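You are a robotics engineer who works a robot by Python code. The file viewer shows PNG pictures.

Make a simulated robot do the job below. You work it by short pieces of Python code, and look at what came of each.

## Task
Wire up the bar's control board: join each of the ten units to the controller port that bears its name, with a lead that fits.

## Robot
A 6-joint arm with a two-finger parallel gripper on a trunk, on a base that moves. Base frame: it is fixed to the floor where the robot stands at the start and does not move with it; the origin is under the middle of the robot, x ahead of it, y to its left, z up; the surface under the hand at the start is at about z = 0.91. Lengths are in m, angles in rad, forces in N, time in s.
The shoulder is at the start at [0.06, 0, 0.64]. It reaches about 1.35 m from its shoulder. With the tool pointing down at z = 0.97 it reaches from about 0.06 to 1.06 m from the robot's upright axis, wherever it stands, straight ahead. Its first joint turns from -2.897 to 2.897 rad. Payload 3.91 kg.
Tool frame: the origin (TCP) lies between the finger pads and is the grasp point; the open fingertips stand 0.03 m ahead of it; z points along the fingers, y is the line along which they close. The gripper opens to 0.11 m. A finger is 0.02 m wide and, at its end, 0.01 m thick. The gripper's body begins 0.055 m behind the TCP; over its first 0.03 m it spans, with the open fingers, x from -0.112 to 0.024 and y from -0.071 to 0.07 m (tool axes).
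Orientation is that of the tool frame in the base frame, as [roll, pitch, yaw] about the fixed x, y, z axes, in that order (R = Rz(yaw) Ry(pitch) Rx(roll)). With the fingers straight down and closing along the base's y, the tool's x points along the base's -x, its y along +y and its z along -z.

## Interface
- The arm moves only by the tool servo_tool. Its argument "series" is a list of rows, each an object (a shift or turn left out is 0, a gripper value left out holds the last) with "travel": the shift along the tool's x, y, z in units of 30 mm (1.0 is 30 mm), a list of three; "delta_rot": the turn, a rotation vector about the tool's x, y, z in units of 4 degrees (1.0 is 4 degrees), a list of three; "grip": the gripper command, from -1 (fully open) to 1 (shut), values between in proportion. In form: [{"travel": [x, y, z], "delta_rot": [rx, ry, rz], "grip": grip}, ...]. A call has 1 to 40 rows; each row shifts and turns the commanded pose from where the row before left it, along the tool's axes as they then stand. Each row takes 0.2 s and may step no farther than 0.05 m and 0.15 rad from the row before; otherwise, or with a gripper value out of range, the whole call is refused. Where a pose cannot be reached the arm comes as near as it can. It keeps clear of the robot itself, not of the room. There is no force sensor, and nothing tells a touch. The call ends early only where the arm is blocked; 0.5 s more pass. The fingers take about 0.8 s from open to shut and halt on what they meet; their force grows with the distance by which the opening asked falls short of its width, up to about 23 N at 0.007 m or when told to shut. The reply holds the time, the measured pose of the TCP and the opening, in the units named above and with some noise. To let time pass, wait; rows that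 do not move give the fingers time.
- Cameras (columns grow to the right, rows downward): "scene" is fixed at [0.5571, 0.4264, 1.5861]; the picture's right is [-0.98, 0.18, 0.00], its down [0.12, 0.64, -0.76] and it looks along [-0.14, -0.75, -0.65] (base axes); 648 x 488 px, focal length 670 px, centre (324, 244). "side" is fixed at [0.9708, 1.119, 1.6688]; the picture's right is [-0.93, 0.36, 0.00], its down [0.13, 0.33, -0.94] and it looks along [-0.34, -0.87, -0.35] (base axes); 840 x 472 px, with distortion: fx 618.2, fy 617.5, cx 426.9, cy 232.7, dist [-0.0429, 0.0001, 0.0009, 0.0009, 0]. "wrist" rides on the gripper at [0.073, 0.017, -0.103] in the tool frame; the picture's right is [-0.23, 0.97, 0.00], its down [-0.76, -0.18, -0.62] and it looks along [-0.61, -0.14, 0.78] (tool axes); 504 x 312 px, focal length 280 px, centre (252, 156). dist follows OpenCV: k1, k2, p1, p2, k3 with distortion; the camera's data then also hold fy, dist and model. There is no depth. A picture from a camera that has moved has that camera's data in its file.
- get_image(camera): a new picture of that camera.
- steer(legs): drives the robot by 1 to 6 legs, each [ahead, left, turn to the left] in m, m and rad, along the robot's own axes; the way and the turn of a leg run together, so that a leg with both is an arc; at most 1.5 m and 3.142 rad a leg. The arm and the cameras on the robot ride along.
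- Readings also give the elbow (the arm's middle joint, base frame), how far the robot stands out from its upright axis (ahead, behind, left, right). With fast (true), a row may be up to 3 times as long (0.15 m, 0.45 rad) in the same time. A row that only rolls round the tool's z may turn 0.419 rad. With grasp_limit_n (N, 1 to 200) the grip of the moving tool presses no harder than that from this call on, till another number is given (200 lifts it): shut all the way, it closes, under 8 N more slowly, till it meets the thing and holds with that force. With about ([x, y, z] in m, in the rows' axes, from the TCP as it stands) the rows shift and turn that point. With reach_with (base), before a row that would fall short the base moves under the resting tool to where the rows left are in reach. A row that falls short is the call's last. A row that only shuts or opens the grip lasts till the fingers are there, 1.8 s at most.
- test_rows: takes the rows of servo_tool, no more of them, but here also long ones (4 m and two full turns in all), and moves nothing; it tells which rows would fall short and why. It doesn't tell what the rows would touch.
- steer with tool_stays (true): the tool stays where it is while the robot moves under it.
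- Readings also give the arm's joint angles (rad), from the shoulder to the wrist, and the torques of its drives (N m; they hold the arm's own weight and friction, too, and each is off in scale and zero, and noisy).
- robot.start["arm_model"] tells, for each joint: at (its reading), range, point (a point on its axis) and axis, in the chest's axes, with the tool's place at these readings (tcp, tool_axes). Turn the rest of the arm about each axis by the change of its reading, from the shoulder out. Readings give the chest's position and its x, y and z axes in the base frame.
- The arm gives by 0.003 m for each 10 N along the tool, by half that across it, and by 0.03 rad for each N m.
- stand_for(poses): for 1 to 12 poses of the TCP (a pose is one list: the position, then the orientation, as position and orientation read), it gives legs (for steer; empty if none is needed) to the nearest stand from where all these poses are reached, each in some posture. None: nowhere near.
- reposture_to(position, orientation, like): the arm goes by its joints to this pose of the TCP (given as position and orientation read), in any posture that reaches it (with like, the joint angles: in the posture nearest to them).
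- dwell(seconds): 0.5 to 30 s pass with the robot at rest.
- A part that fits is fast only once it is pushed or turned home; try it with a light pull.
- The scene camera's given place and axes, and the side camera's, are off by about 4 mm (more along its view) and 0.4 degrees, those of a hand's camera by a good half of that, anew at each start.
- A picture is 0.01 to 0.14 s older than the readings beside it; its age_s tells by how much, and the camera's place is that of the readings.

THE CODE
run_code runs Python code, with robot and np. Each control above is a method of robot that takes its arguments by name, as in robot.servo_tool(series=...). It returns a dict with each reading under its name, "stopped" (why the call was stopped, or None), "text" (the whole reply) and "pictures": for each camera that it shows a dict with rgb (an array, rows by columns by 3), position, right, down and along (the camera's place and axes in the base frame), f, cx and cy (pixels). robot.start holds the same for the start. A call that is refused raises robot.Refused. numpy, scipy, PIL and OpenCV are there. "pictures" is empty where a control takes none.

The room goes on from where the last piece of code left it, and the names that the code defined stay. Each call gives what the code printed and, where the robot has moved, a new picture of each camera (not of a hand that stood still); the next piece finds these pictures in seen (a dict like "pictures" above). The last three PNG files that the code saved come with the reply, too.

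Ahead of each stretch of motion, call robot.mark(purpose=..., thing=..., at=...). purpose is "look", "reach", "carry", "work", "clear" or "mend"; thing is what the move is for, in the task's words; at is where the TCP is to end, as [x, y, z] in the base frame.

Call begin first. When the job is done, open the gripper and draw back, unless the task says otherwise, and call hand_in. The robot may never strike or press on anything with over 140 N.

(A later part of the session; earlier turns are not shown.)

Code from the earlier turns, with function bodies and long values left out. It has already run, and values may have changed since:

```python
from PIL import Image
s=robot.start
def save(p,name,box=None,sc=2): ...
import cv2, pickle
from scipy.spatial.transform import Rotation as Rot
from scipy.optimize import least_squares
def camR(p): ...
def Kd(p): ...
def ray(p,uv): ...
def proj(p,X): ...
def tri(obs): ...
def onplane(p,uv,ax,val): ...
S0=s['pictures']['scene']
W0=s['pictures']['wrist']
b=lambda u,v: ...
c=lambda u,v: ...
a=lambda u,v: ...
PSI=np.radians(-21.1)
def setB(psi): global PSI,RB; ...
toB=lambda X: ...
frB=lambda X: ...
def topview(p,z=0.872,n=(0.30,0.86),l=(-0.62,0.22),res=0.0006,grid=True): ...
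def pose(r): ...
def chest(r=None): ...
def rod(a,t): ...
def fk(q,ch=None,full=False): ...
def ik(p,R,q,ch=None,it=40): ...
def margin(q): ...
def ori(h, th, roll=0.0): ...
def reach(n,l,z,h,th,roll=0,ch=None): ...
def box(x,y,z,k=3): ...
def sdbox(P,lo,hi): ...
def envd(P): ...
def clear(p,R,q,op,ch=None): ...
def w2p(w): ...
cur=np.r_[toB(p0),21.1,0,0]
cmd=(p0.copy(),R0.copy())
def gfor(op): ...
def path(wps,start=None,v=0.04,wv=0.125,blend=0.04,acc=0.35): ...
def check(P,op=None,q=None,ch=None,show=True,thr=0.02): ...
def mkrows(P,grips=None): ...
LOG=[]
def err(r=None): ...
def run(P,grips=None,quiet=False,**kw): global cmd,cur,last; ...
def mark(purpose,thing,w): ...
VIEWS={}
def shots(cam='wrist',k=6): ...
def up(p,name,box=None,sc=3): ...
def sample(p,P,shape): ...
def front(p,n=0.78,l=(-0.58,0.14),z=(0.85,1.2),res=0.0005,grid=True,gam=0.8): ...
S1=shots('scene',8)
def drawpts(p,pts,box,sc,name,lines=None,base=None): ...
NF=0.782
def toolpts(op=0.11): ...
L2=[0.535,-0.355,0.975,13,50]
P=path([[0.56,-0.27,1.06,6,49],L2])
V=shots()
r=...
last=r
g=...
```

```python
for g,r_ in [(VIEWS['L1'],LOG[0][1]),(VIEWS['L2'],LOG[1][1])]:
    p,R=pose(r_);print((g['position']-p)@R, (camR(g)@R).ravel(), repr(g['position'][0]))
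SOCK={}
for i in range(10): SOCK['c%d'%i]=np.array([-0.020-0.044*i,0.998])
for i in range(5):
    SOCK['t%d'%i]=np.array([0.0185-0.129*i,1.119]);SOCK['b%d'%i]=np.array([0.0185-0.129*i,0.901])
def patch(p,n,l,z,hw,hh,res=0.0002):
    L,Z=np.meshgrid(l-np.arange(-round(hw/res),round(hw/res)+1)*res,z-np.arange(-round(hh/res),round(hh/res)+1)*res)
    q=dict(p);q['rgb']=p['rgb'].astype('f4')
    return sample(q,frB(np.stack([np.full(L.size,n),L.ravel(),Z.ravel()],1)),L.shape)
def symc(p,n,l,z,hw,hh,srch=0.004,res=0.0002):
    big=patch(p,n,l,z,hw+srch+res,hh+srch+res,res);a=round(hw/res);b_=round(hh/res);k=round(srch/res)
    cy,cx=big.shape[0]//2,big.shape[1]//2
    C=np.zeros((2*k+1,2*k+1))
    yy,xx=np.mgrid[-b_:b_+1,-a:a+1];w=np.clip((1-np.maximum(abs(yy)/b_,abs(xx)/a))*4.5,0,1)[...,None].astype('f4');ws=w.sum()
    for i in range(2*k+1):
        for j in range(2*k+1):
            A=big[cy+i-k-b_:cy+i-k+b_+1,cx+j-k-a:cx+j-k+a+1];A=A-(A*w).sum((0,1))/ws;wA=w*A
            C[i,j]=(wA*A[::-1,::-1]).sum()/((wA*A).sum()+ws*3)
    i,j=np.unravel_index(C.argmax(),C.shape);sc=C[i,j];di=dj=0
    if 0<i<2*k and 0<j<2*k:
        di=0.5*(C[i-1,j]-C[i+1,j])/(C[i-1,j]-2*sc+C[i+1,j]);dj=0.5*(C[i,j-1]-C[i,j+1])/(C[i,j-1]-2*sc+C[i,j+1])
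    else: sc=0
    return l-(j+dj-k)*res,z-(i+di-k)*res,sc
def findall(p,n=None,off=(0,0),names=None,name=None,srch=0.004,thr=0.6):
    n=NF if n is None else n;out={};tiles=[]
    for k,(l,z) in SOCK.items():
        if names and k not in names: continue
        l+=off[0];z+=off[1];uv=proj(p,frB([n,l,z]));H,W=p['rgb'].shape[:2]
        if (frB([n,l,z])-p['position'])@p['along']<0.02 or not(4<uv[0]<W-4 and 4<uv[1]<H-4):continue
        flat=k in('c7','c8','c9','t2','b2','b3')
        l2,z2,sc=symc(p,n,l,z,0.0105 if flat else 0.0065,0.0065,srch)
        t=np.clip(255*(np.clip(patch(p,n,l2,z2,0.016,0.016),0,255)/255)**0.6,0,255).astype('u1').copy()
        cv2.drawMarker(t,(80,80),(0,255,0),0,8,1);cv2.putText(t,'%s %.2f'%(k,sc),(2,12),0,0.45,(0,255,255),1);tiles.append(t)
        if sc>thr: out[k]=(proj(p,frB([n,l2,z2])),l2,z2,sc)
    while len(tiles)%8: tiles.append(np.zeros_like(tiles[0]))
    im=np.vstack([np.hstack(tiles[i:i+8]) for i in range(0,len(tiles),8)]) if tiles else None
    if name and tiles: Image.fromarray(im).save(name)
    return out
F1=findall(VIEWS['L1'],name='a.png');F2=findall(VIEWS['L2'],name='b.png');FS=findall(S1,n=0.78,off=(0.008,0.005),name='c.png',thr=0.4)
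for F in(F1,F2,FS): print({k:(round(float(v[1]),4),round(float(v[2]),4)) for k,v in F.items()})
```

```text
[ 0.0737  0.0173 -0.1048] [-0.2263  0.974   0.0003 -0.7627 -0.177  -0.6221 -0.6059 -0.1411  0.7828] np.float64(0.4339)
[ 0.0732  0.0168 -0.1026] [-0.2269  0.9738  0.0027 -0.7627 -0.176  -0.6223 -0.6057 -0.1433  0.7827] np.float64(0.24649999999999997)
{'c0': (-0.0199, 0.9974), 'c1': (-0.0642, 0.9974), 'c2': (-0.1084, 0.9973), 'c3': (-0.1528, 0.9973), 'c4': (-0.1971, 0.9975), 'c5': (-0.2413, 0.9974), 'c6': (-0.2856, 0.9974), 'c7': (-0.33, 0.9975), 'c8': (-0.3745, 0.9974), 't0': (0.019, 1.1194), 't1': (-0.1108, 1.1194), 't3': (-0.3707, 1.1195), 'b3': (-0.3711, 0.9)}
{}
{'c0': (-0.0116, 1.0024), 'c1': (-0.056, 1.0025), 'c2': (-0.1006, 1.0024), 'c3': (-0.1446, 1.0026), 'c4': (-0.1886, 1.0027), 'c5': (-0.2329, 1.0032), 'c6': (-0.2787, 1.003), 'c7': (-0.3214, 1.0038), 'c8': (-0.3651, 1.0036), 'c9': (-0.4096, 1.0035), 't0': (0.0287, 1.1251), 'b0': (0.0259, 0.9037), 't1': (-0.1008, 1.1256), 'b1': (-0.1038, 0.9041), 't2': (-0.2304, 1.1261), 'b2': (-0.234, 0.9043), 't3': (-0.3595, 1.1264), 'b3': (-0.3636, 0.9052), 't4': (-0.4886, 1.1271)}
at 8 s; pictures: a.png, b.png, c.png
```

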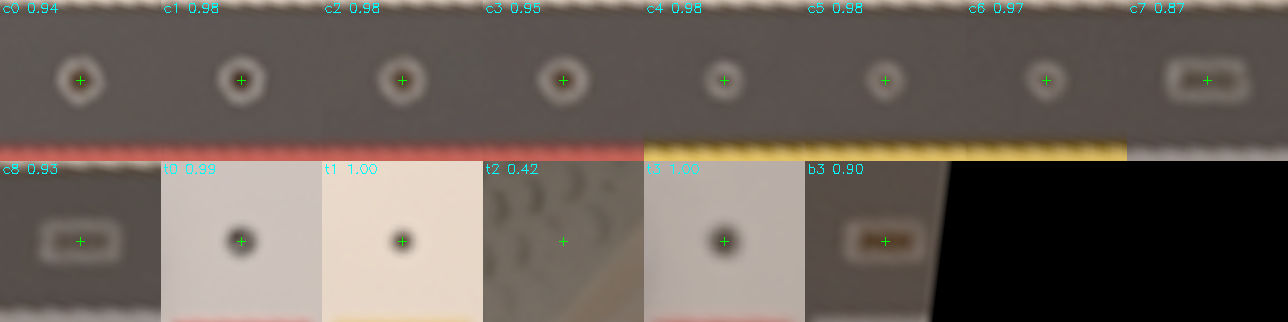

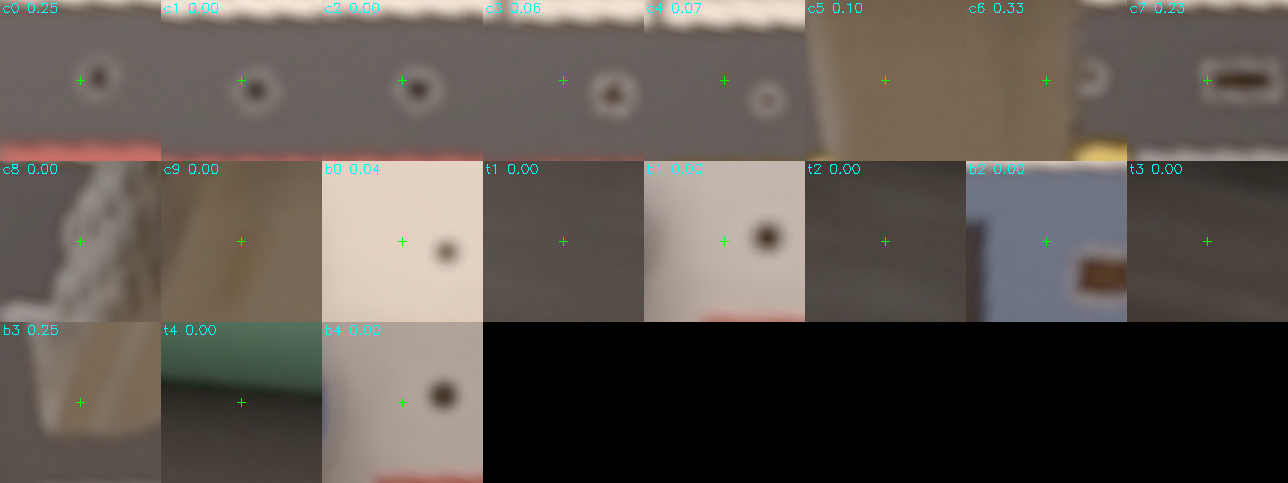

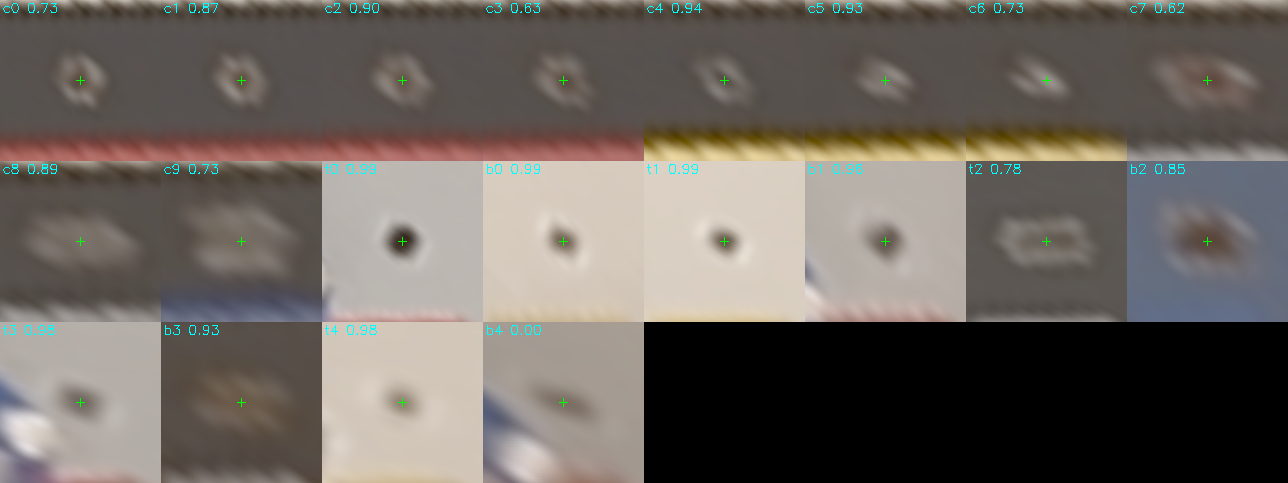

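```python
F2=findall(VIEWS['L2'],n=0.782,off=(-0.007,-0.001),names=['c0','c1','c2','c3','c4','c7','b0','b1','b4'],name='b.png')
F0=findall(W0,n=0.788,off=(-0.001,-0.001),names=['c0','c1','c2','b0','b1','t0'],name='a.png',srch=0.008,thr=0.7)
FS=findall(S1,n=0.78,off=(0.008,0.005),thr=0.6)
for F in(F2,F0): print({k:(round(float(v[1]),4),round(float(v[2]),4)) for k,v in F.items()})
def camadj(p,d,local=False):
    # d: shift (3) and turn (3), in camera axes
    q=dict(p);R=Rot.from_matrix(camR(p).T).as_matrix();q['position']=p['position']+R@d[:3];R2=R@Rot.from_rotvec(d[3:]).as_matrix()
    q['right'],q['down'],q['along']=R2.T;return q
def pj(p,X):
    Xc=(np.atleast_2d(X)-p['position'])@camR(p).T
    return np.c_[Xc[:,0]/Xc[:,2]*p['f']+p['cx'],Xc[:,1]/Xc[:,2]*p['f']+p['cy']]
def layout(b):
    # b: psi,NF,lc0,pc,zc,lu0,pu,zt,zb,dn_ctrl
    o={}
    for i in range(10):o['c%d'%i]=np.array([b[1]+b[9],b[2]-b[3]*i,b[4]])
    for i in range(5):o['t%d'%i]=np.array([b[1],b[5]-b[6]*i,b[7]]);o['b%d'%i]=np.array([b[1],b[5]-b[6]*i,b[8]])
    return o
OBS=[(VIEWS['L1'],{k:v[0] for k,v in F1.items()},0.1),(VIEWS['L2'],{k:v[0] for k,v in F2.items()},0.1),(W0,{k:v[0] for k,v in F0.items()},0.3)]
OS={k:v[0] for k,v in FS.items()}
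def BA(x0=None):
    def f(x):
        b=x[:10];Lo=layout(b);Rb=Rot.from_euler('z',b[0]).as_matrix();res=[]
        for i,(p,o,sg) in enumerate(OBS):
            d=x[22+6*i:28+6*i];q=camadj(camadj(p,x[10:16]),d)
            res+=list(((pj(q,np.array([Rb@Lo[k] for k in o]))-np.array(list(o.values())))/sg).ravel())+list(d[:3]/0.0005)+list(d[3:]/0.0015)
        q=camadj(S1,x[16:22]);res+=list(((pj(q,np.array([Rb@Lo[k] for k in OS]))-np.array(list(OS.values())))/0.2).ravel())
        res+=list(x[10:13]/0.002)+list(x[13:16]/0.004)+list(x[16:19]/0.004)+list(x[19:22]/0.007)
        return np.array(res)
    x0=np.r_[PSI,0.788,-0.02,0.045,0.996,0.02,0.132,1.119,0.897,0,np.zeros(12+6*len(OBS))]
    r=least_squares(f,x0,x_scale=0.001,loss='soft_l1',f_scale=2);return r
r=BA();x=r.x;print(np.degrees(x[0]),x[1:10]);print('wrist',x[10:16]*1000);print('scene',x[16:22]*1000);print(x[22:].reshape(-1,6)*1000);print(r.fun.round(1))
print(np.sqrt(np.diag(np.linalg.inv(r.jac.T@r.jac)))[:22]*1000)
```

```text
{'c0': (-0.0268, 0.995), 'c1': (-0.0709, 0.9951), 'c2': (-0.1151, 0.9952), 'c3': (-0.1594, 0.9953), 'c4': (-0.2037, 0.9954), 'c7': (-0.3365, 0.9957), 'b0': (0.0117, 0.8977), 'b1': (-0.1177, 0.8978), 'b4': (-0.5075, 0.8984)}
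{'c0': (-0.0223, 0.9934), 'c1': (-0.0678, 0.9933), 'c2': (-0.1128, 0.9935), 't0': (0.0184, 1.1188), 'b0': (0.0173, 0.8934), 'b1': (-0.1159, 0.8934)}
-21.02722531893736 [ 0.7878 -0.0202  0.045   0.996   0.0193  0.132   1.1201  0.897  -0.    ]
wrist [ 0.0424  0.4703  0.4983 -0.7568  2.6612  0.8524]
scene [ 2.8912 -0.5001 -2.0535 -1.1022 -4.9306  5.3487]
[[-0.2166  0.2976  0.1687 -0.1454 -0.4857 -0.2732]
 [ 0.2677 -0.3817 -0.1651  0.9656  0.7162  0.8325]
 [-0.0443  0.101   0.0276 -0.9203  0.1381 -0.4149]]
[-0.   0.3  0.2  0.  -0.3  0.6  0.3  0.5 -0.1 -0.7 -0.8  0.3 -0.7  0.1 -0.4 -0.2  0.7  0.   0.  -0.5  0.3  0.1  0.4  0.1  0.3 -0.6 -0.4  0.6  0.3 -0.1 -0.3
 -0.2  0.3  0.2 -0.3 -0.1 -0.2  0.4  0.4 -0.4  0.3 -0.5  0.2 -0.3  0.2  0.  -0.4  0.5 -0.3 -0.   0.5 -0.8 -0.3  0.6  0.5  0.6  0.4  0.   0.4  0.3 -0.5  0.2
 -0.4 -0.5  0.2  0.  -0.1  0.3 -0.1  0.2  0.1 -0.6  0.1 -0.3  0.5  0.1  0.1  0.2 -0.5  0.4 -0.2 -0.1 -0.  -0.7  0.1  0.4 -1.8  2.1  0.1  1.2  0.5 -0.4 -0.1
 -0.7  0.1 -0.4  0.1  0.4  0.2 -0.4  0.2 -0.4 -0.1  0.3 -0.2 -0.6  0.2 -0.6  0.1  0.   0.4 -0.   0.   0.2  0.2 -0.2  0.7  0.2  0.7 -0.1 -0.5 -0.2 -0.7  0.8]
[1.8356 1.0095 2.0059 0.0795 1.207  2.0071 0.2356 1.2586 1.1954 0.1244 1.6325 1.1871 1.1121 1.2865 1.7563 1.0366 1.8391 1.403  2.4281 0.724  1.5684 1.4337]
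at 8 s; pictures: b.png, a.png
```

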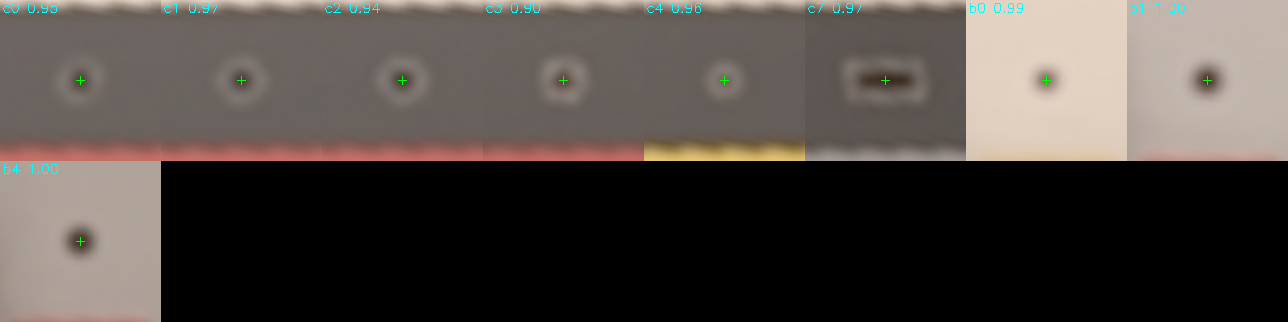

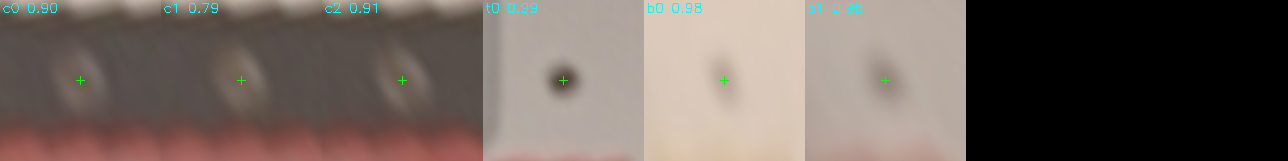

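```python
oldp,oldR=cmd;oldpsi=PSI
setB(x[0]);cur=np.r_[toB(oldp),cur[3]+np.degrees(oldpsi-PSI),cur[4],cur[5]]
BX=x.copy();NF=x[1];SOCK={k:v[1:] for k,v in layout(x[:10]).items()};HE=x[10:16].copy();SE=x[16:22].copy()
cS=lambda p:camadj(p,SE)
cW=lambda p:camadj(p,HE)
V2=camadj(cW(VIEWS['L2']),x[28:34]);V0=camadj(cW(W0),x[34:40])
def ncc(A,B):
    A=A.astype('f4').mean(2);B=B.astype('f4').mean(2);A=cv2.GaussianBlur(A,(0,0),2)-cv2.GaussianBlur(A,(0,0),12);B=cv2.GaussianBlur(B,(0,0),2)-cv2.GaussianBlur(B,(0,0),12)
    return (A*B).sum()/np.sqrt((A*A).sum()*(B*B).sum())
for Vv,nn,ll in[(V2,(0.67,0.76),(-0.40,-0.22)),(V2,(0.60,0.66),(-0.40,-0.36)),(V0,(0.70,0.77),(-0.1,0.03))]:
    zs=np.arange(0.856,0.872,0.0005);c_=[ncc(topview(cS(S1),z,nn,ll,0.0005,False),topview(Vv,z,nn,ll,0.0005,False)) for z in zs];print(zs[np.argmax(c_)],max(c_))
A=topview(cS(S1),0.868,(0.57,0.72),(-0.56,-0.25),0.00025);B=topview(V2,0.868,(0.57,0.72),(-0.56,-0.25),0.00025)
Image.fromarray(np.vstack([A,B])).save('a.png')
A=topview(cS(S1),0.868,(0.62,0.74),(-0.22,-0.08),0.00025);B=topview(V2,0.868,(0.62,0.74),(-0.22,-0.08),0.00025)
A2=topview(cS(S1),0.868,(0.44,0.56),(-0.02,0.12),0.00025);B2=topview(cS(S1),0.868,(0.45,0.57),(-0.17,-0.03),0.00025)
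h=min(i.shape[0] for i in(A,B,A2,B2));w=min(i.shape[1] for i in(A,B,A2,B2))
Image.fromarray(np.vstack([np.hstack([A[:h,:w],B[:h,:w]]),np.hstack([A2[:h,:w],B2[:h,:w]])])).save('b.png')
save(S1,'c.png',(245,130,435,275),7)
```

```text
0.8654999999999989 0.1604305
0.864999999999999 0.056865256
0.856 0.5174271
at 8 s; pictures: a.png, b.png, c.png
```

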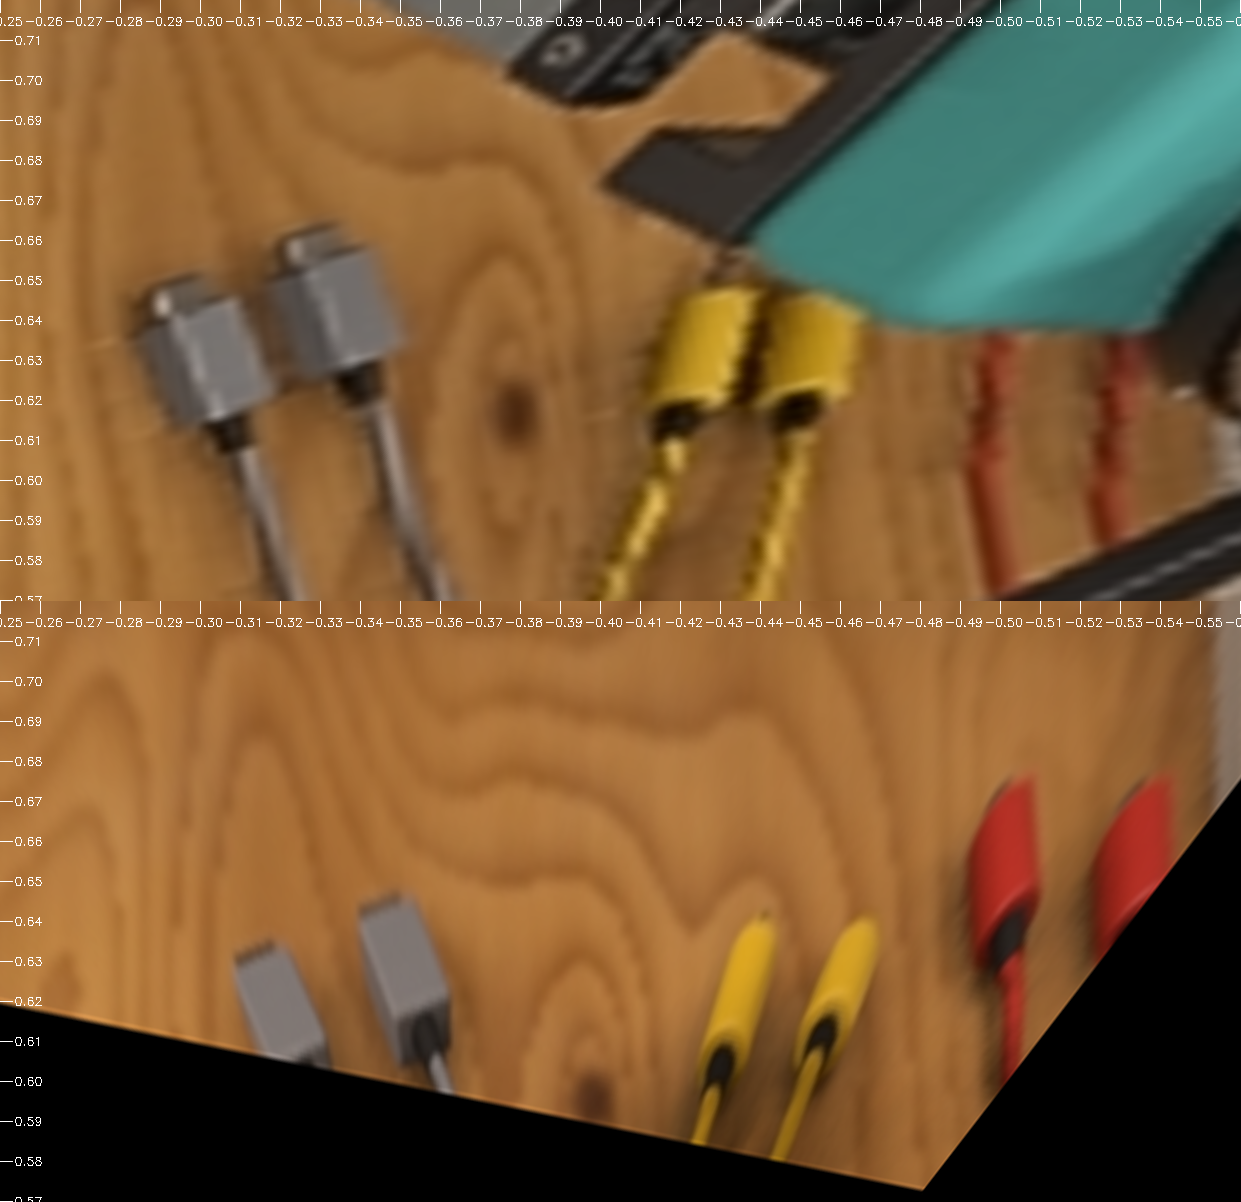

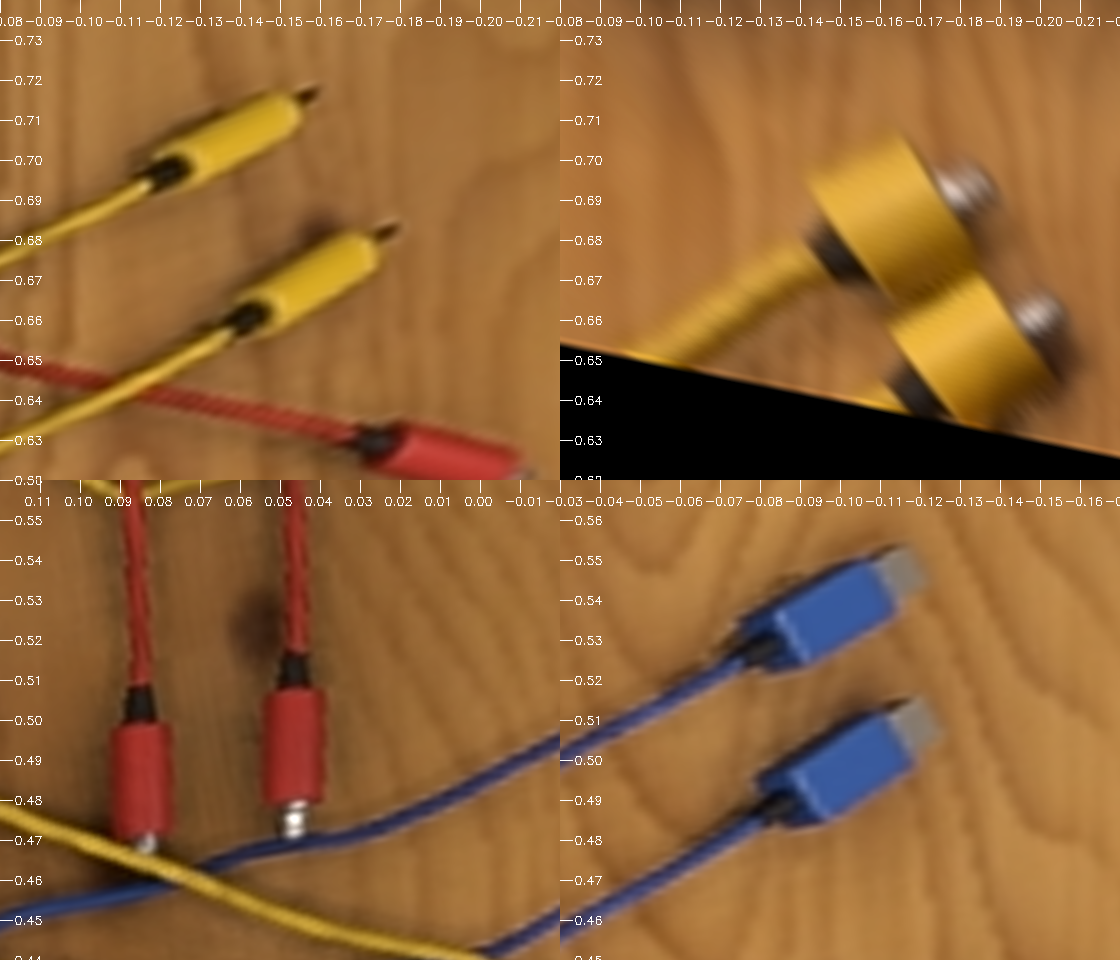

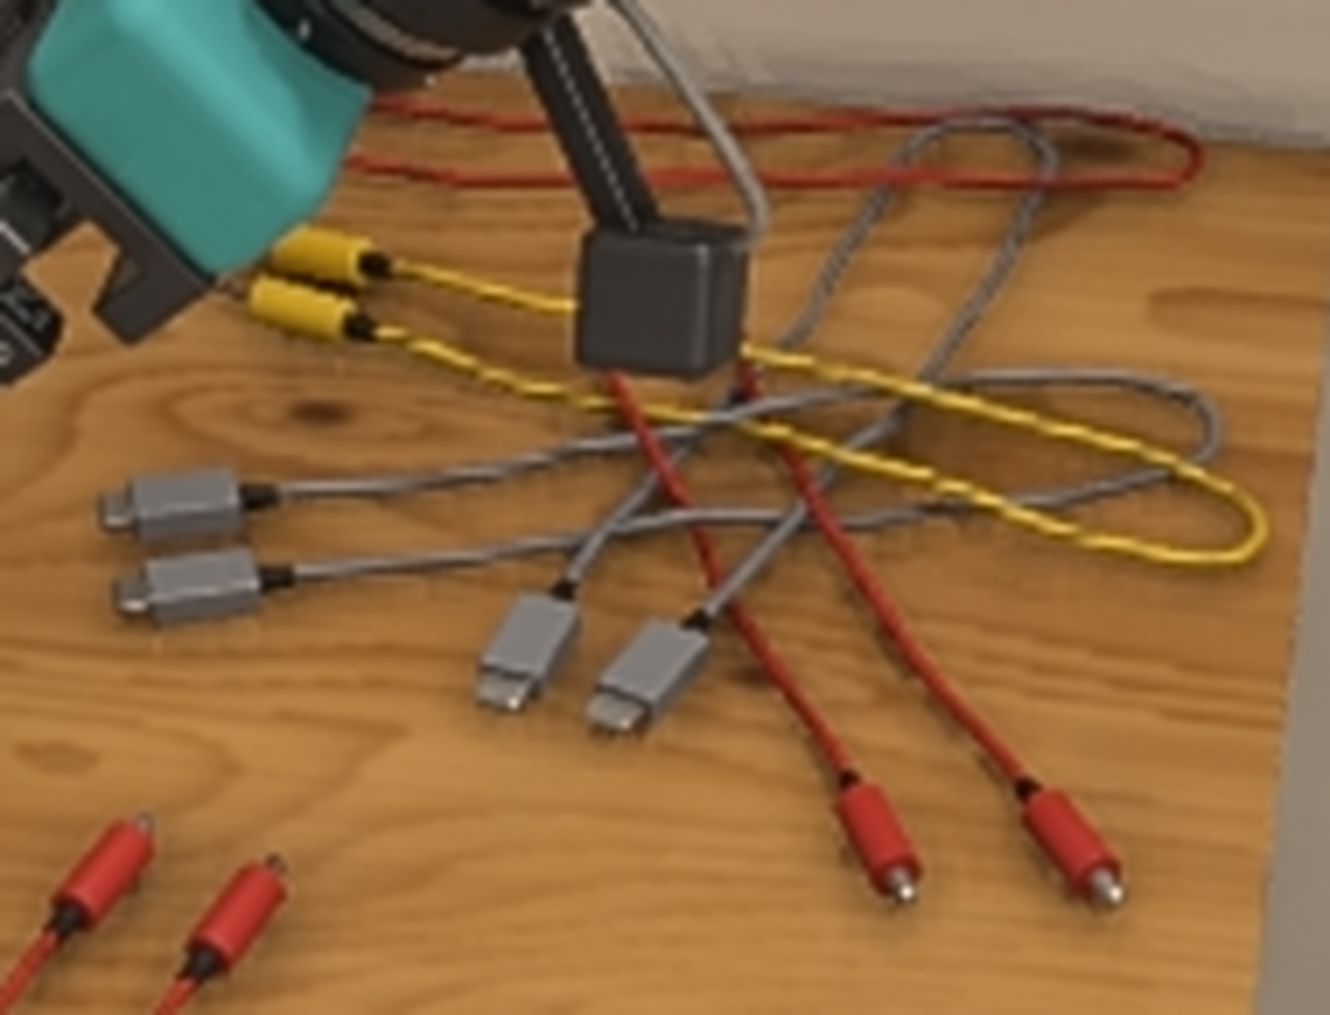

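```python
S0c=cS(S0)
for Vv,nn,ll in[(V2,(0.67,0.76),(-0.40,-0.22)),(V2,(0.60,0.66),(-0.405,-0.365)),(V2,(0.69,0.76),(-0.53,-0.40)),(V0,(0.70,0.77),(-0.08,0.03))]:
    zs=np.arange(0.848,0.866,0.0005);c_=[ncc(topview(S0c,z,nn,ll,0.0005,False),topview(Vv,z,nn,ll,0.0005,False)) for z in zs];print(zs[np.argmax(c_)],max(c_))
A=topview(S0c,0.862,(0.57,0.72),(-0.56,-0.25),0.00025);B=topview(V2,0.862,(0.57,0.72),(-0.56,-0.25),0.00025)
Image.fromarray(np.vstack([A,B])).save('a.png')
save(VIEWS['L2'],'b.png',(195,0,290,45),14)
save(VIEWS['L2'],'c.png',(360,0,455,45),14)
```

```text
0.8499999999999998 0.92169404
0.8509999999999996 0.075250454
0.8504999999999997 0.81471676
0.8504999999999997 0.9431303
at 8 s; pictures: a.png, b.png, c.png
```

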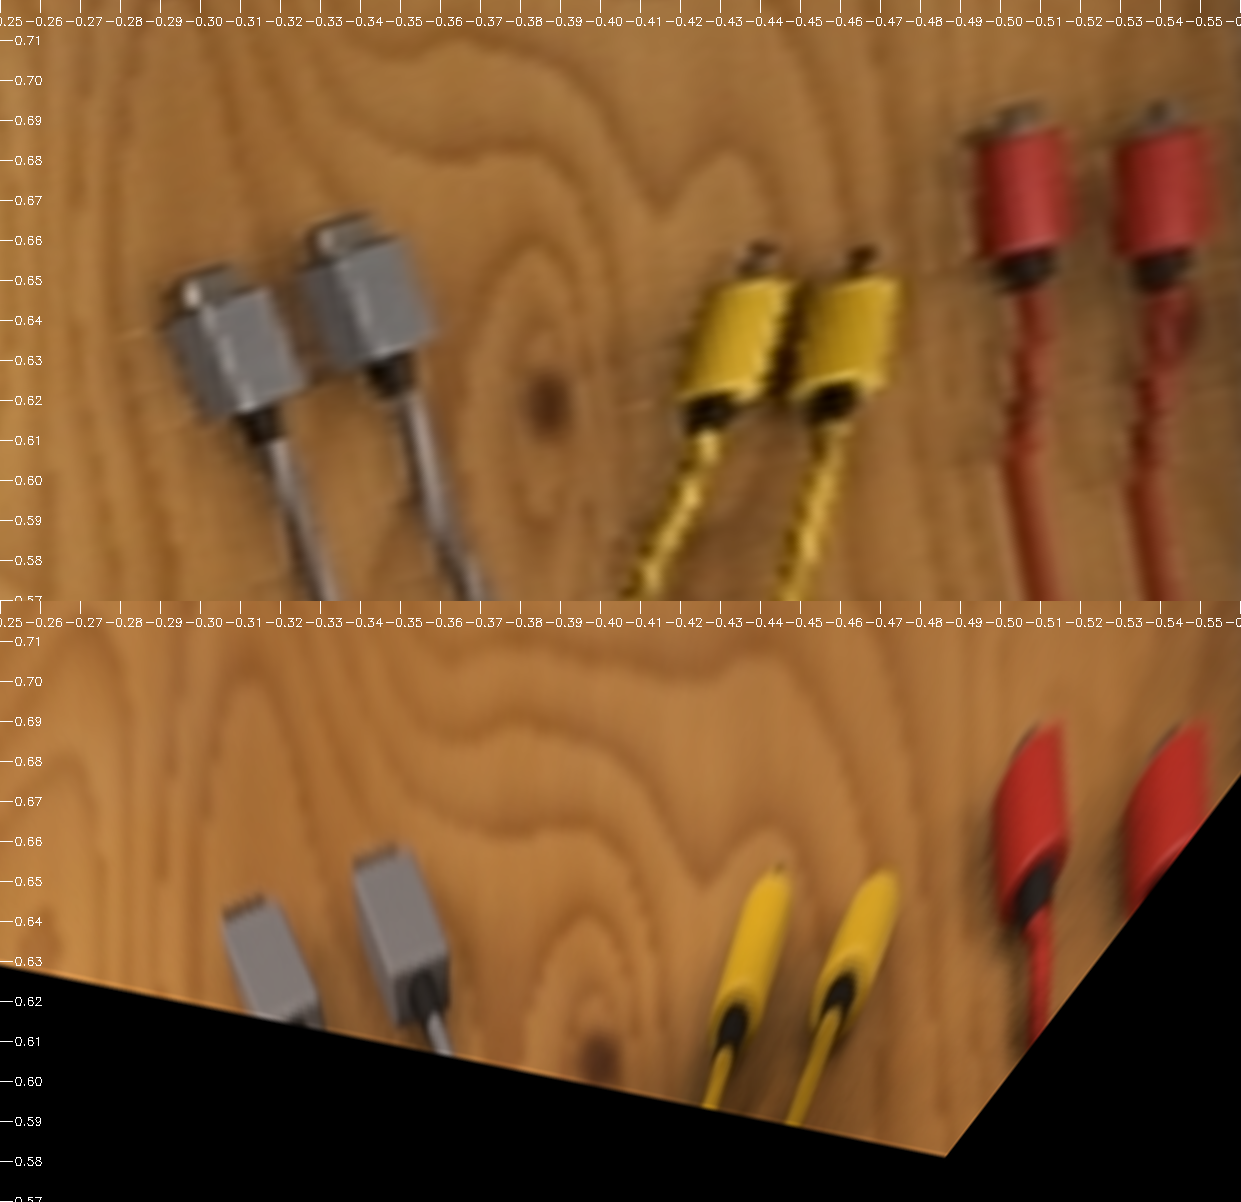

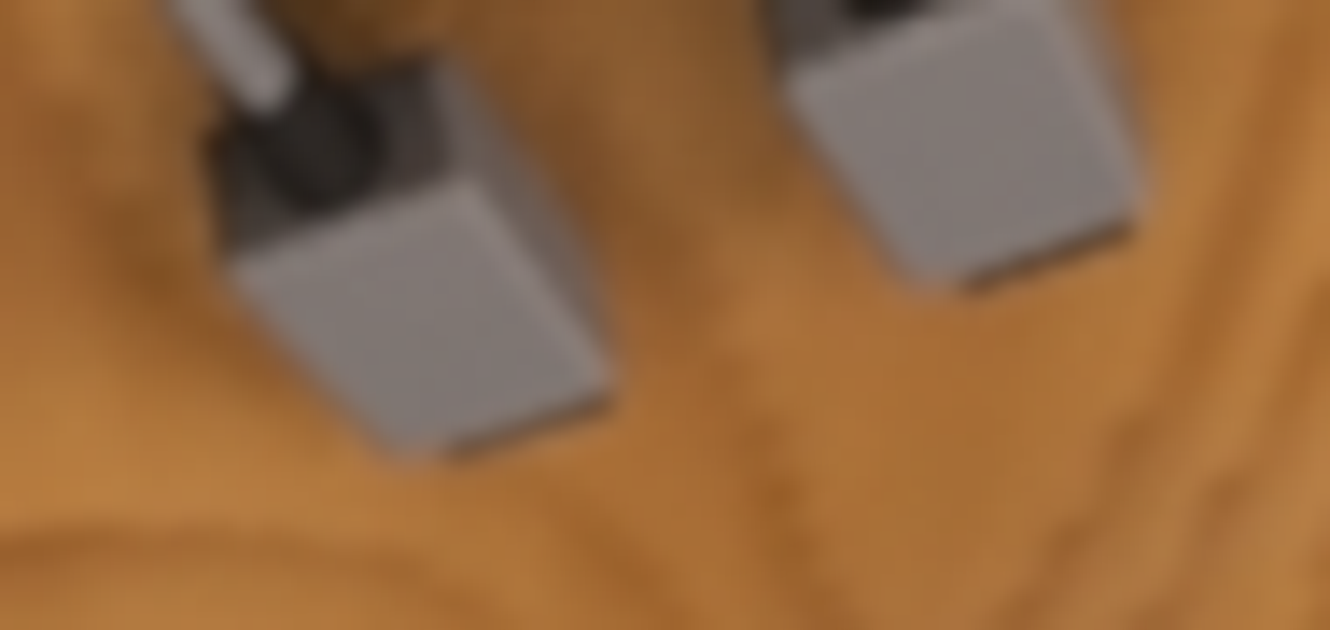

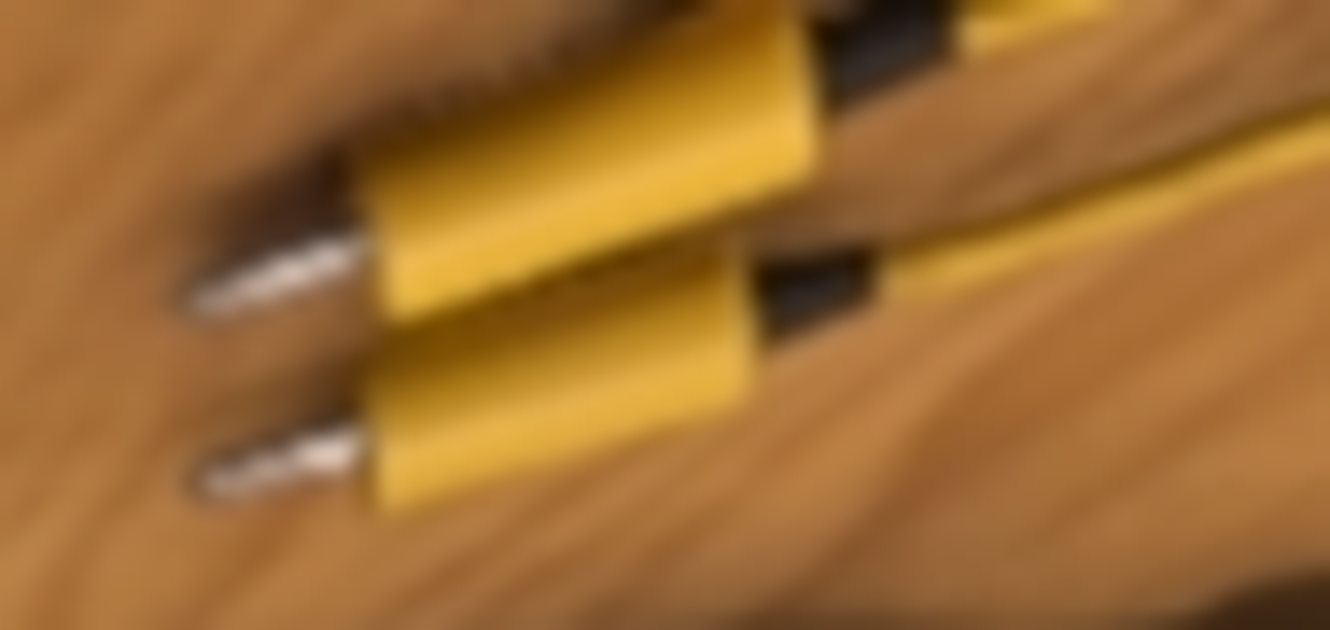

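```python
ZT=0.8503
DIM={'g':dict(L=0.026,W=0.016,H=0.010,tl=0.008,tw=0.011,th=0.0035),'b':dict(L=0.028,W=0.018,H=0.010,tl=0.010,tw=0.012,th=0.0045),
     'y':dict(L=0.026,W=0.013,H=0.013,tl=0.012,tw=0.0035,th=0.0035),'r':dict(L=0.028,W=0.014,H=0.014,tl=0.0095,tw=0.0055,th=0.0055)}
def prism(x0,x1,s0,s1,rnd):
    if rnd: a=np.arange(20)*np.pi/10;c=np.c_[np.cos(a),np.sin(a)]*0.5*1.008
    else: c=np.array([[1,-1],[1,1],[-1,1],[-1,-1]])*0.5
    A=np.c_[np.full(len(c),x0),c*s0];B=np.c_[np.full(len(c),x1),c*s1];F=[(A,np.array([-1.,0,0]),'rear'),(B,np.array([1.,0,0]),'front')]
    for i in range(len(c)):
        j=(i+1)%len(c);n=np.cross(A[j]-A[i],B[i]-A[i]);n/=np.linalg.norm(n);F.append((np.array([A[i],A[j],B[j],B[i]]),n,'side'))
    return F
def mesh(t,d=None):
    d=d or DIM[t];rnd=t in'ry';L=d['L']
    return [('cab',-L-0.016,prism(-L-0.016,-L-0.009,(.004,.004),(.004,.004),1)),('rel',-L-0.009,prism(-L-0.009,-L,(.0055,.0055),(.008,.008),1)),
            ('body',-L,prism(-L,0,(d['W'],d['H']),(d['W'],d['H']),rnd)),('tip',0,prism(0,d['tl'],(d['tw'],d['th']),(d['tw'],d['th']),rnd))]
def plugT(w): # n,l,z,heading,pitch(up),roll
    return frB(w[:3]),RB@Rot.from_euler('ZYX',[w[3],-w[4],w[5]],degrees=True).as_matrix()
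SS=6
def render(p,M,T,box,rnd):
    o,R=T;W,H=box[2]-box[0],box[3]-box[1];c=(p['position']-o)@R;lab=np.zeros((H*SS,W*SS),'u1')
    xs=[m[1] for m in M]+[9];k=max(0,int(np.searchsorted(xs,c[0]))-1);order=sorted(range(len(M)),key=lambda i:-abs(i-k));tab=np.zeros((256,11),'f4');idn=0
    for i in order:
        nm,_,F=M[i]
        for Vv,n,kind in F:
            idn+=1
            if (c-Vv[0])@n<=0:continue
            uv=((pj(p,Vv@R.T+o)-np.array(box[:2])+0.5)*SS-0.5)
            cv2.fillConvexPoly(lab,np.round(uv*16).astype('i4'),idn,cv2.LINE_8,4)
            if nm=='body':
                if kind!='side':tab[idn,0]=1
                elif rnd: tab[idn,1:5]=[1,n[2],n[1],n[1]*n[1]]
                else: tab[idn,1+(0 if n[2]>.5 else 1 if n[1]>.5 else 2 if n[1]<-.5 else 3)]=1
            elif nm=='tip': tab[idn,5]=1;tab[idn,6]=n[2]
            elif nm=='rel': tab[idn,7]=1
            elif nm=='cab': tab[idn,8]=1
            tab[idn,9]=1
    return cv2.resize(tab[lab][...,:10],(W,H),interpolation=cv2.INTER_AREA) if False else tab[lab][...,:10].reshape(H,SS,W,SS,10).mean((1,3))
def roi(p,M,T,pad=4):
    uv=pj(p,np.vstack([f[0] for m in M for f in m[2]])@T[1].T+T[0]);H,W=p['rgb'].shape[:2]
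    return (max(0,int(uv[:,0].min())-pad),max(0,int(uv[:,1].min())-pad),min(W,int(uv[:,0].max())+pad+2),min(H,int(uv[:,1].max())+pad+2))
def feat(rgb,wi=0.35):
    x=np.log(rgb.astype('f4')+12);m=x.mean(2,keepdims=True);return (x-m)+wi*m
def photres(p,M,T,box,rnd,wt,sig=0.7):
    B=render(p,M,T,box,rnd);B=np.dstack([cv2.GaussianBlur(np.ascontiguousarray(B[...,i]),(0,0),sig) for i in range(10)]);H,W=B.shape[:2]
    yy,xx=np.mgrid[-1:1:H*1j,-1:1:W*1j];bg=1-B[...,9]
    A=np.dstack([B[...,:9]]+[bg*t for t in(1,xx,yy)]).reshape(-1,12)*wt.reshape(-1,1)
    I=p['rgb'][box[1]:box[3],box[0]:box[2]].astype('f4');Y=I.reshape(-1,3)*wt.reshape(-1,1)
    C=np.linalg.solve(A.T@A+1e-3*np.eye(12),A.T@Y);E=Y-A@C
    # brightness changes (shadow, gloss) count less than colour changes
    u=I.reshape(-1,3)+10;u/=np.linalg.norm(u,axis=1,keepdims=True);E=E-0.65*u*(E*u).sum(1,keepdims=True)
    return E.ravel()/6
def fitplug(views,t,w0,free=(0,1,3),dims=(),rounds=2,prior=None):
    w=np.array(w0,float);d=dict(DIM[t]);rnd=t in'ry';sc=np.array([1e-3]*3+[2.]*3)
    for rd in range(rounds):
        M=mesh(t,d);T=plugT(w);bx=[roi(p,M,T,5) for p in views];wts=[]
        for p,b_ in zip(views,bx):
            B=render(p,M[1:],T,b_,rnd)[...,9];dist=cv2.distanceTransform((B<0.3).astype('u1'),cv2.DIST_L2,3);wt=np.clip((4.5 if rd==0 else 3.5)-dist,0,1)
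            if 'mask' in p: wt=wt*p['mask'][b_[1]:b_[3],b_[0]:b_[2]]
            wts.append(wt)
        def unp(x):
            w2=w.copy();w2[list(free)]+=x[:len(free)]*sc[list(free)];d2=dict(d)
            for k,v in zip(dims,x[len(free):]):
                d2[k]=d[k]+v*1e-3
                if rnd and k=='W':d2['H']=d2['W']
            if 2 not in free and prior is None: w2[2]=ZT+d2['H']/2
            return w2,d2
        def f(x):
            w2,d2=unp(x);M=mesh(t,d2);T=plugT(w2)
            return np.concatenate([photres(p,M,T,b_,rnd,wt,1.1 if rd==0 else 0.75) for p,b_,wt in zip(views,bx,wts)])
        x=np.zeros(len(free)+len(dims));lam=1e-2;r0=f(x)
        for it in range(12):
            J=np.array([(f(x+0.25*e)-f(x-0.25*e))/0.5 for e in np.eye(len(x))]).T;ok=False
            for tr in range(4):
                Hh=J.T@J;dx=-np.linalg.solve(Hh+lam*np.diag(np.diag(Hh))+1e-3*np.eye(len(x)),J.T@r0);dx*=min(1,1.5/(np.abs(dx).max()+1e-9));r1=f(x+dx)
                if r1@r1<r0@r0: x=x+dx;r0=r1;lam*=0.3;ok=True;break
                lam*=10
            if not ok or np.abs(dx).max()<0.02:break
        w,d=unp(x)
    return w,d,float(r0@r0/sum(k.sum() for k in wts))
def outline(p,t,w,d=None,sc=10,pad=12,size=None,T=None):
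    M=mesh(t,d);T=T or plugT(w);b_=roi(p,M,T,pad);c=(p['position']-T[0])@T[1];Ls=[]
    if size: sc=size/max(b_[2]-b_[0],b_[3]-b_[1])
    for nm,_,F in M[1:]:
        if nm=='rel' or t in'ry':
            Vv=np.vstack([F[0][0],F[1][0]])@T[1].T+T[0];h=cv2.convexHull(pj(p,Vv).astype('f4'),returnPoints=False)[:,0];Ls.append(Vv[np.r_[h,h[0]]])
            if nm=='body':Ls+=[np.vstack([f[0],f[0][:1]])@T[1].T+T[0] for f in F[:2] if (c-f[0][0])@f[1]>0]
        else: Ls+=[np.vstack([f[0],f[0][:1]])@T[1].T+T[0] for f in F if (c-f[0][0])@f[1]>0]
    return drawpts(p,[],b_,sc,None,Ls)
def tile(ims,name,cols=4):
    h=max(i.shape[0] for i in ims);w=max(i.shape[1] for i in ims);rows=(len(ims)+cols-1)//cols;o=np.zeros((h*rows,w*min(cols,len(ims)),3),'u1')
    for k,i in enumerate(ims):o[k//cols*h:k//cols*h+i.shape[0],k%cols*w:k%cols*w+i.shape[1]]=i
    Image.fromarray(o).save(name)
import time;t0=time.time();ims=[]
Sc=cS(shots('scene',6))
for t,w0,vs in [('g',[0.663,-0.343,0,18,0,0],[Sc,V2]),('y',[0.718,-0.163,0,-60,0,0],[Sc,V2]),('r',[0.689,-0.512,0,0,0,0],[Sc,V2]),('b',[0.548,-0.114,0,-61,0,0],[Sc])]:
    w0[2]=ZT+DIM[t]['H']/2;w,d,c_=fitplug(vs,t,w0,dims=('L','W','H','tl') if t in'gb' else('L','W','tl'),rounds=3);print(t,w,{k:round(float(v),4) for k,v in d.items()},c_,time.time()-t0)
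    ims+=[outline(p,t,w,d,size=380) for p in vs]
tile(ims,'a.png')
```

```text
g [ 0.66   -0.3449  0.8548 20.9751  0.      0.    ] {'L': 0.028, 'W': 0.016, 'H': 0.0089, 'tl': 0.0077, 'tw': 0.011, 'th': 0.0035} 1.1400900269822587 3.8666133880615234
y [  0.7159  -0.1593   0.8567 -61.4497   0.       0.    ] {'L': 0.0283, 'W': 0.0127, 'H': 0.0127, 'tl': 0.0114, 'tw': 0.0035, 'th': 0.0035} 3.2875282316176495 5.861651182174683
r [ 0.6874 -0.5123  0.8563  4.4673  0.      0.    ] {'L': 0.0283, 'W': 0.012, 'H': 0.012, 'tl': 0.0065, 'tw': 0.0055, 'th': 0.0055} 1.0835456144807112 7.493648529052734
b [  0.5458  -0.1183   0.8554 -60.2587   0.       0.    ] {'L': 0.0282, 'W': 0.0163, 'H': 0.0102, 'tl': 0.0122, 'tw': 0.012, 'th': 0.0045} 1.8479980579533857 8.07939600944519
at 8 s; pictures: a.png
```

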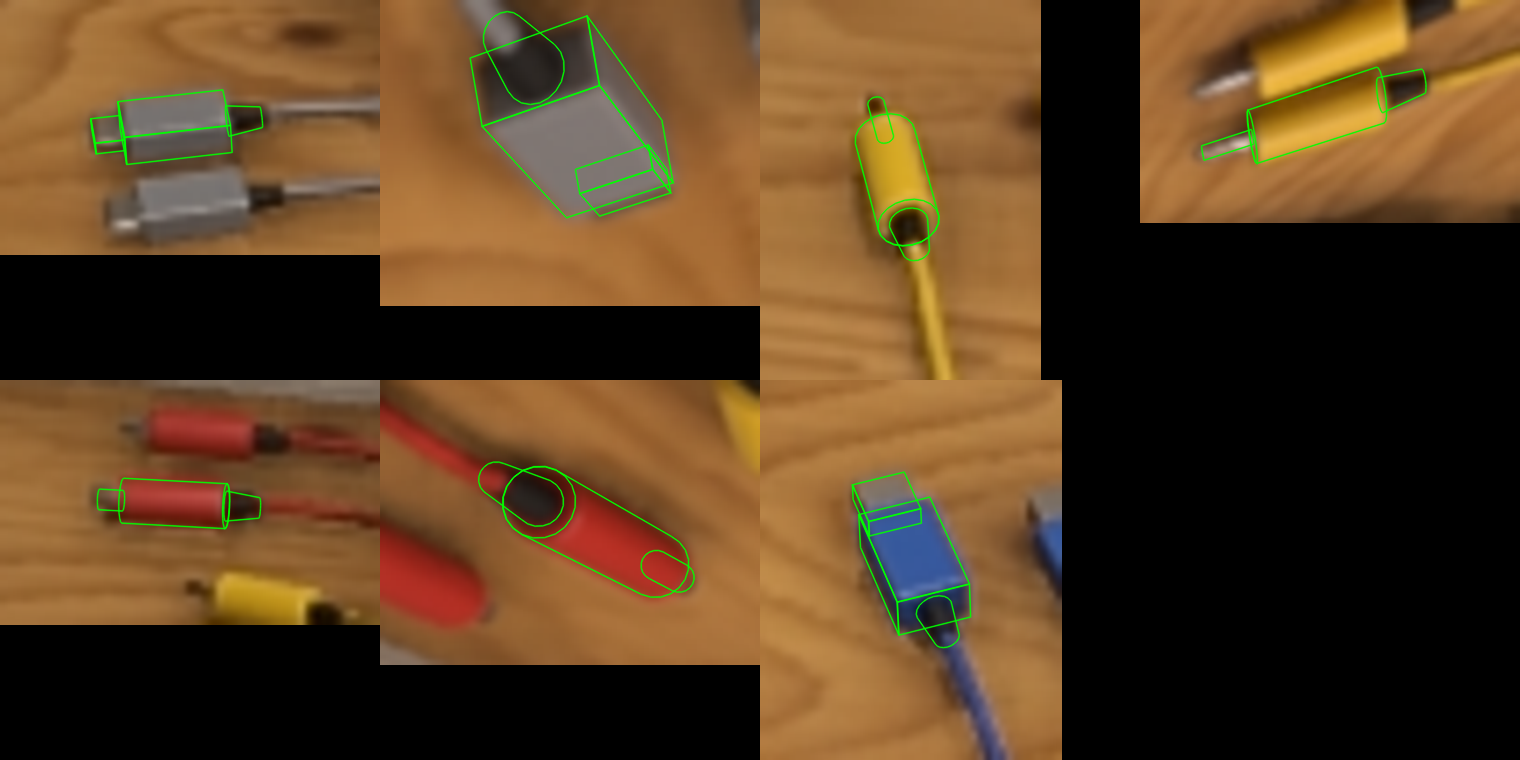

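```python
DIM={'g':dict(L=0.028,W=0.016,H=0.009,tl=0.008,tw=0.011,th=0.0035),'b':dict(L=0.028,W=0.016,H=0.010,tl=0.012,tw=0.012,th=0.0045),
     'y':dict(L=0.028,W=0.0125,H=0.0125,tl=0.012,tw=0.0035,th=0.0035),'r':dict(L=0.028,W=0.012,H=0.012,tl=0.009,tw=0.0055,th=0.0055)}
TH=53.
def dirh(h): return np.array([np.cos(np.radians(h)),np.sin(np.radians(h)),0])
def graspw(w,th=TH,back=0.018,clr=0.001):
    t=np.radians(th);p=np.array(w[:3])-dirh(w[3])*(back+0.03*np.sin(t)-0.01*np.cos(t));p[2]=ZT+clr+0.03*np.cos(t)+0.01*np.sin(t)
    return np.r_[p,w[3],th,0]
def off(g,back=0,upp=0,left=0):
    g=np.array(g,float);g[:3]+=-back*dirh(g[3])+left*dirh(g[3]+90)+[0,0,upp];return g
pw,_,_=fitplug([Sc,V2],'g',[0.66,-0.3449,0.8548,21,0,0]);print(pw)
G=graspw(pw);Hv=off(G,0.010,0.018)
P=path([Hv],v=0.03);check(P,thr=0.03)
mark('reach','grey lead for CUP CAMERA',G)
r=run(P)
MOUNT=np.array([0.0737,0.0172,-0.1035]);MR=Rot.from_matrix(np.array([[-0.2273,0.9738,0.0018],[-0.7627,-0.1768,-0.6221],[-0.6055,-0.1428,0.7829]]).T).as_matrix()
def handfromcam(p):
    R=Rot.from_matrix(camR(p).T).as_matrix()@MR.T;return p['position']-R@MOUNT,R
def errc(p):
    a,R=handfromcam(p);return (toB(a-cmd[0])*1000).round(1),np.degrees(toB(Rot.from_matrix(R@cmd[1].T).as_rotvec())).round(2)
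V=shots();VIEWS['H1']=V;print('by camera',errc(V));up(V,'a.png')
F=findall(cW(V),name='b.png');print({k:((np.array(v[1:3])-SOCK[k])*1000).round(1) for k,v in F.items()})
```

```text
[ 0.66   -0.3449  0.8548 21.      0.      0.    ]
rows 7 jmargin 0.58 dq 0.05 q [ 1.19  0.08  0.    1.97  1.07  1.   -1.77] {('fing', 'table'): (0.019, 6)}
t 10.3 cur [ 0.6171 -0.3614  0.8953 21.     53.      0.    ] err mm [-1.9 -2.   2.6] deg [-0.24  0.09 -0.14] op 0.0284
by camera (array([-0.8,  0.1,  2.4]), array([-0.15,  0.04, -0.05]))
{'b0': array([1.8, 0.1]), 'b1': array([1.8, 0.2]), 'b4': array([1.7, 0.2])}
at 10 s; pictures: scene, wrist, side, a.png, b.png
```

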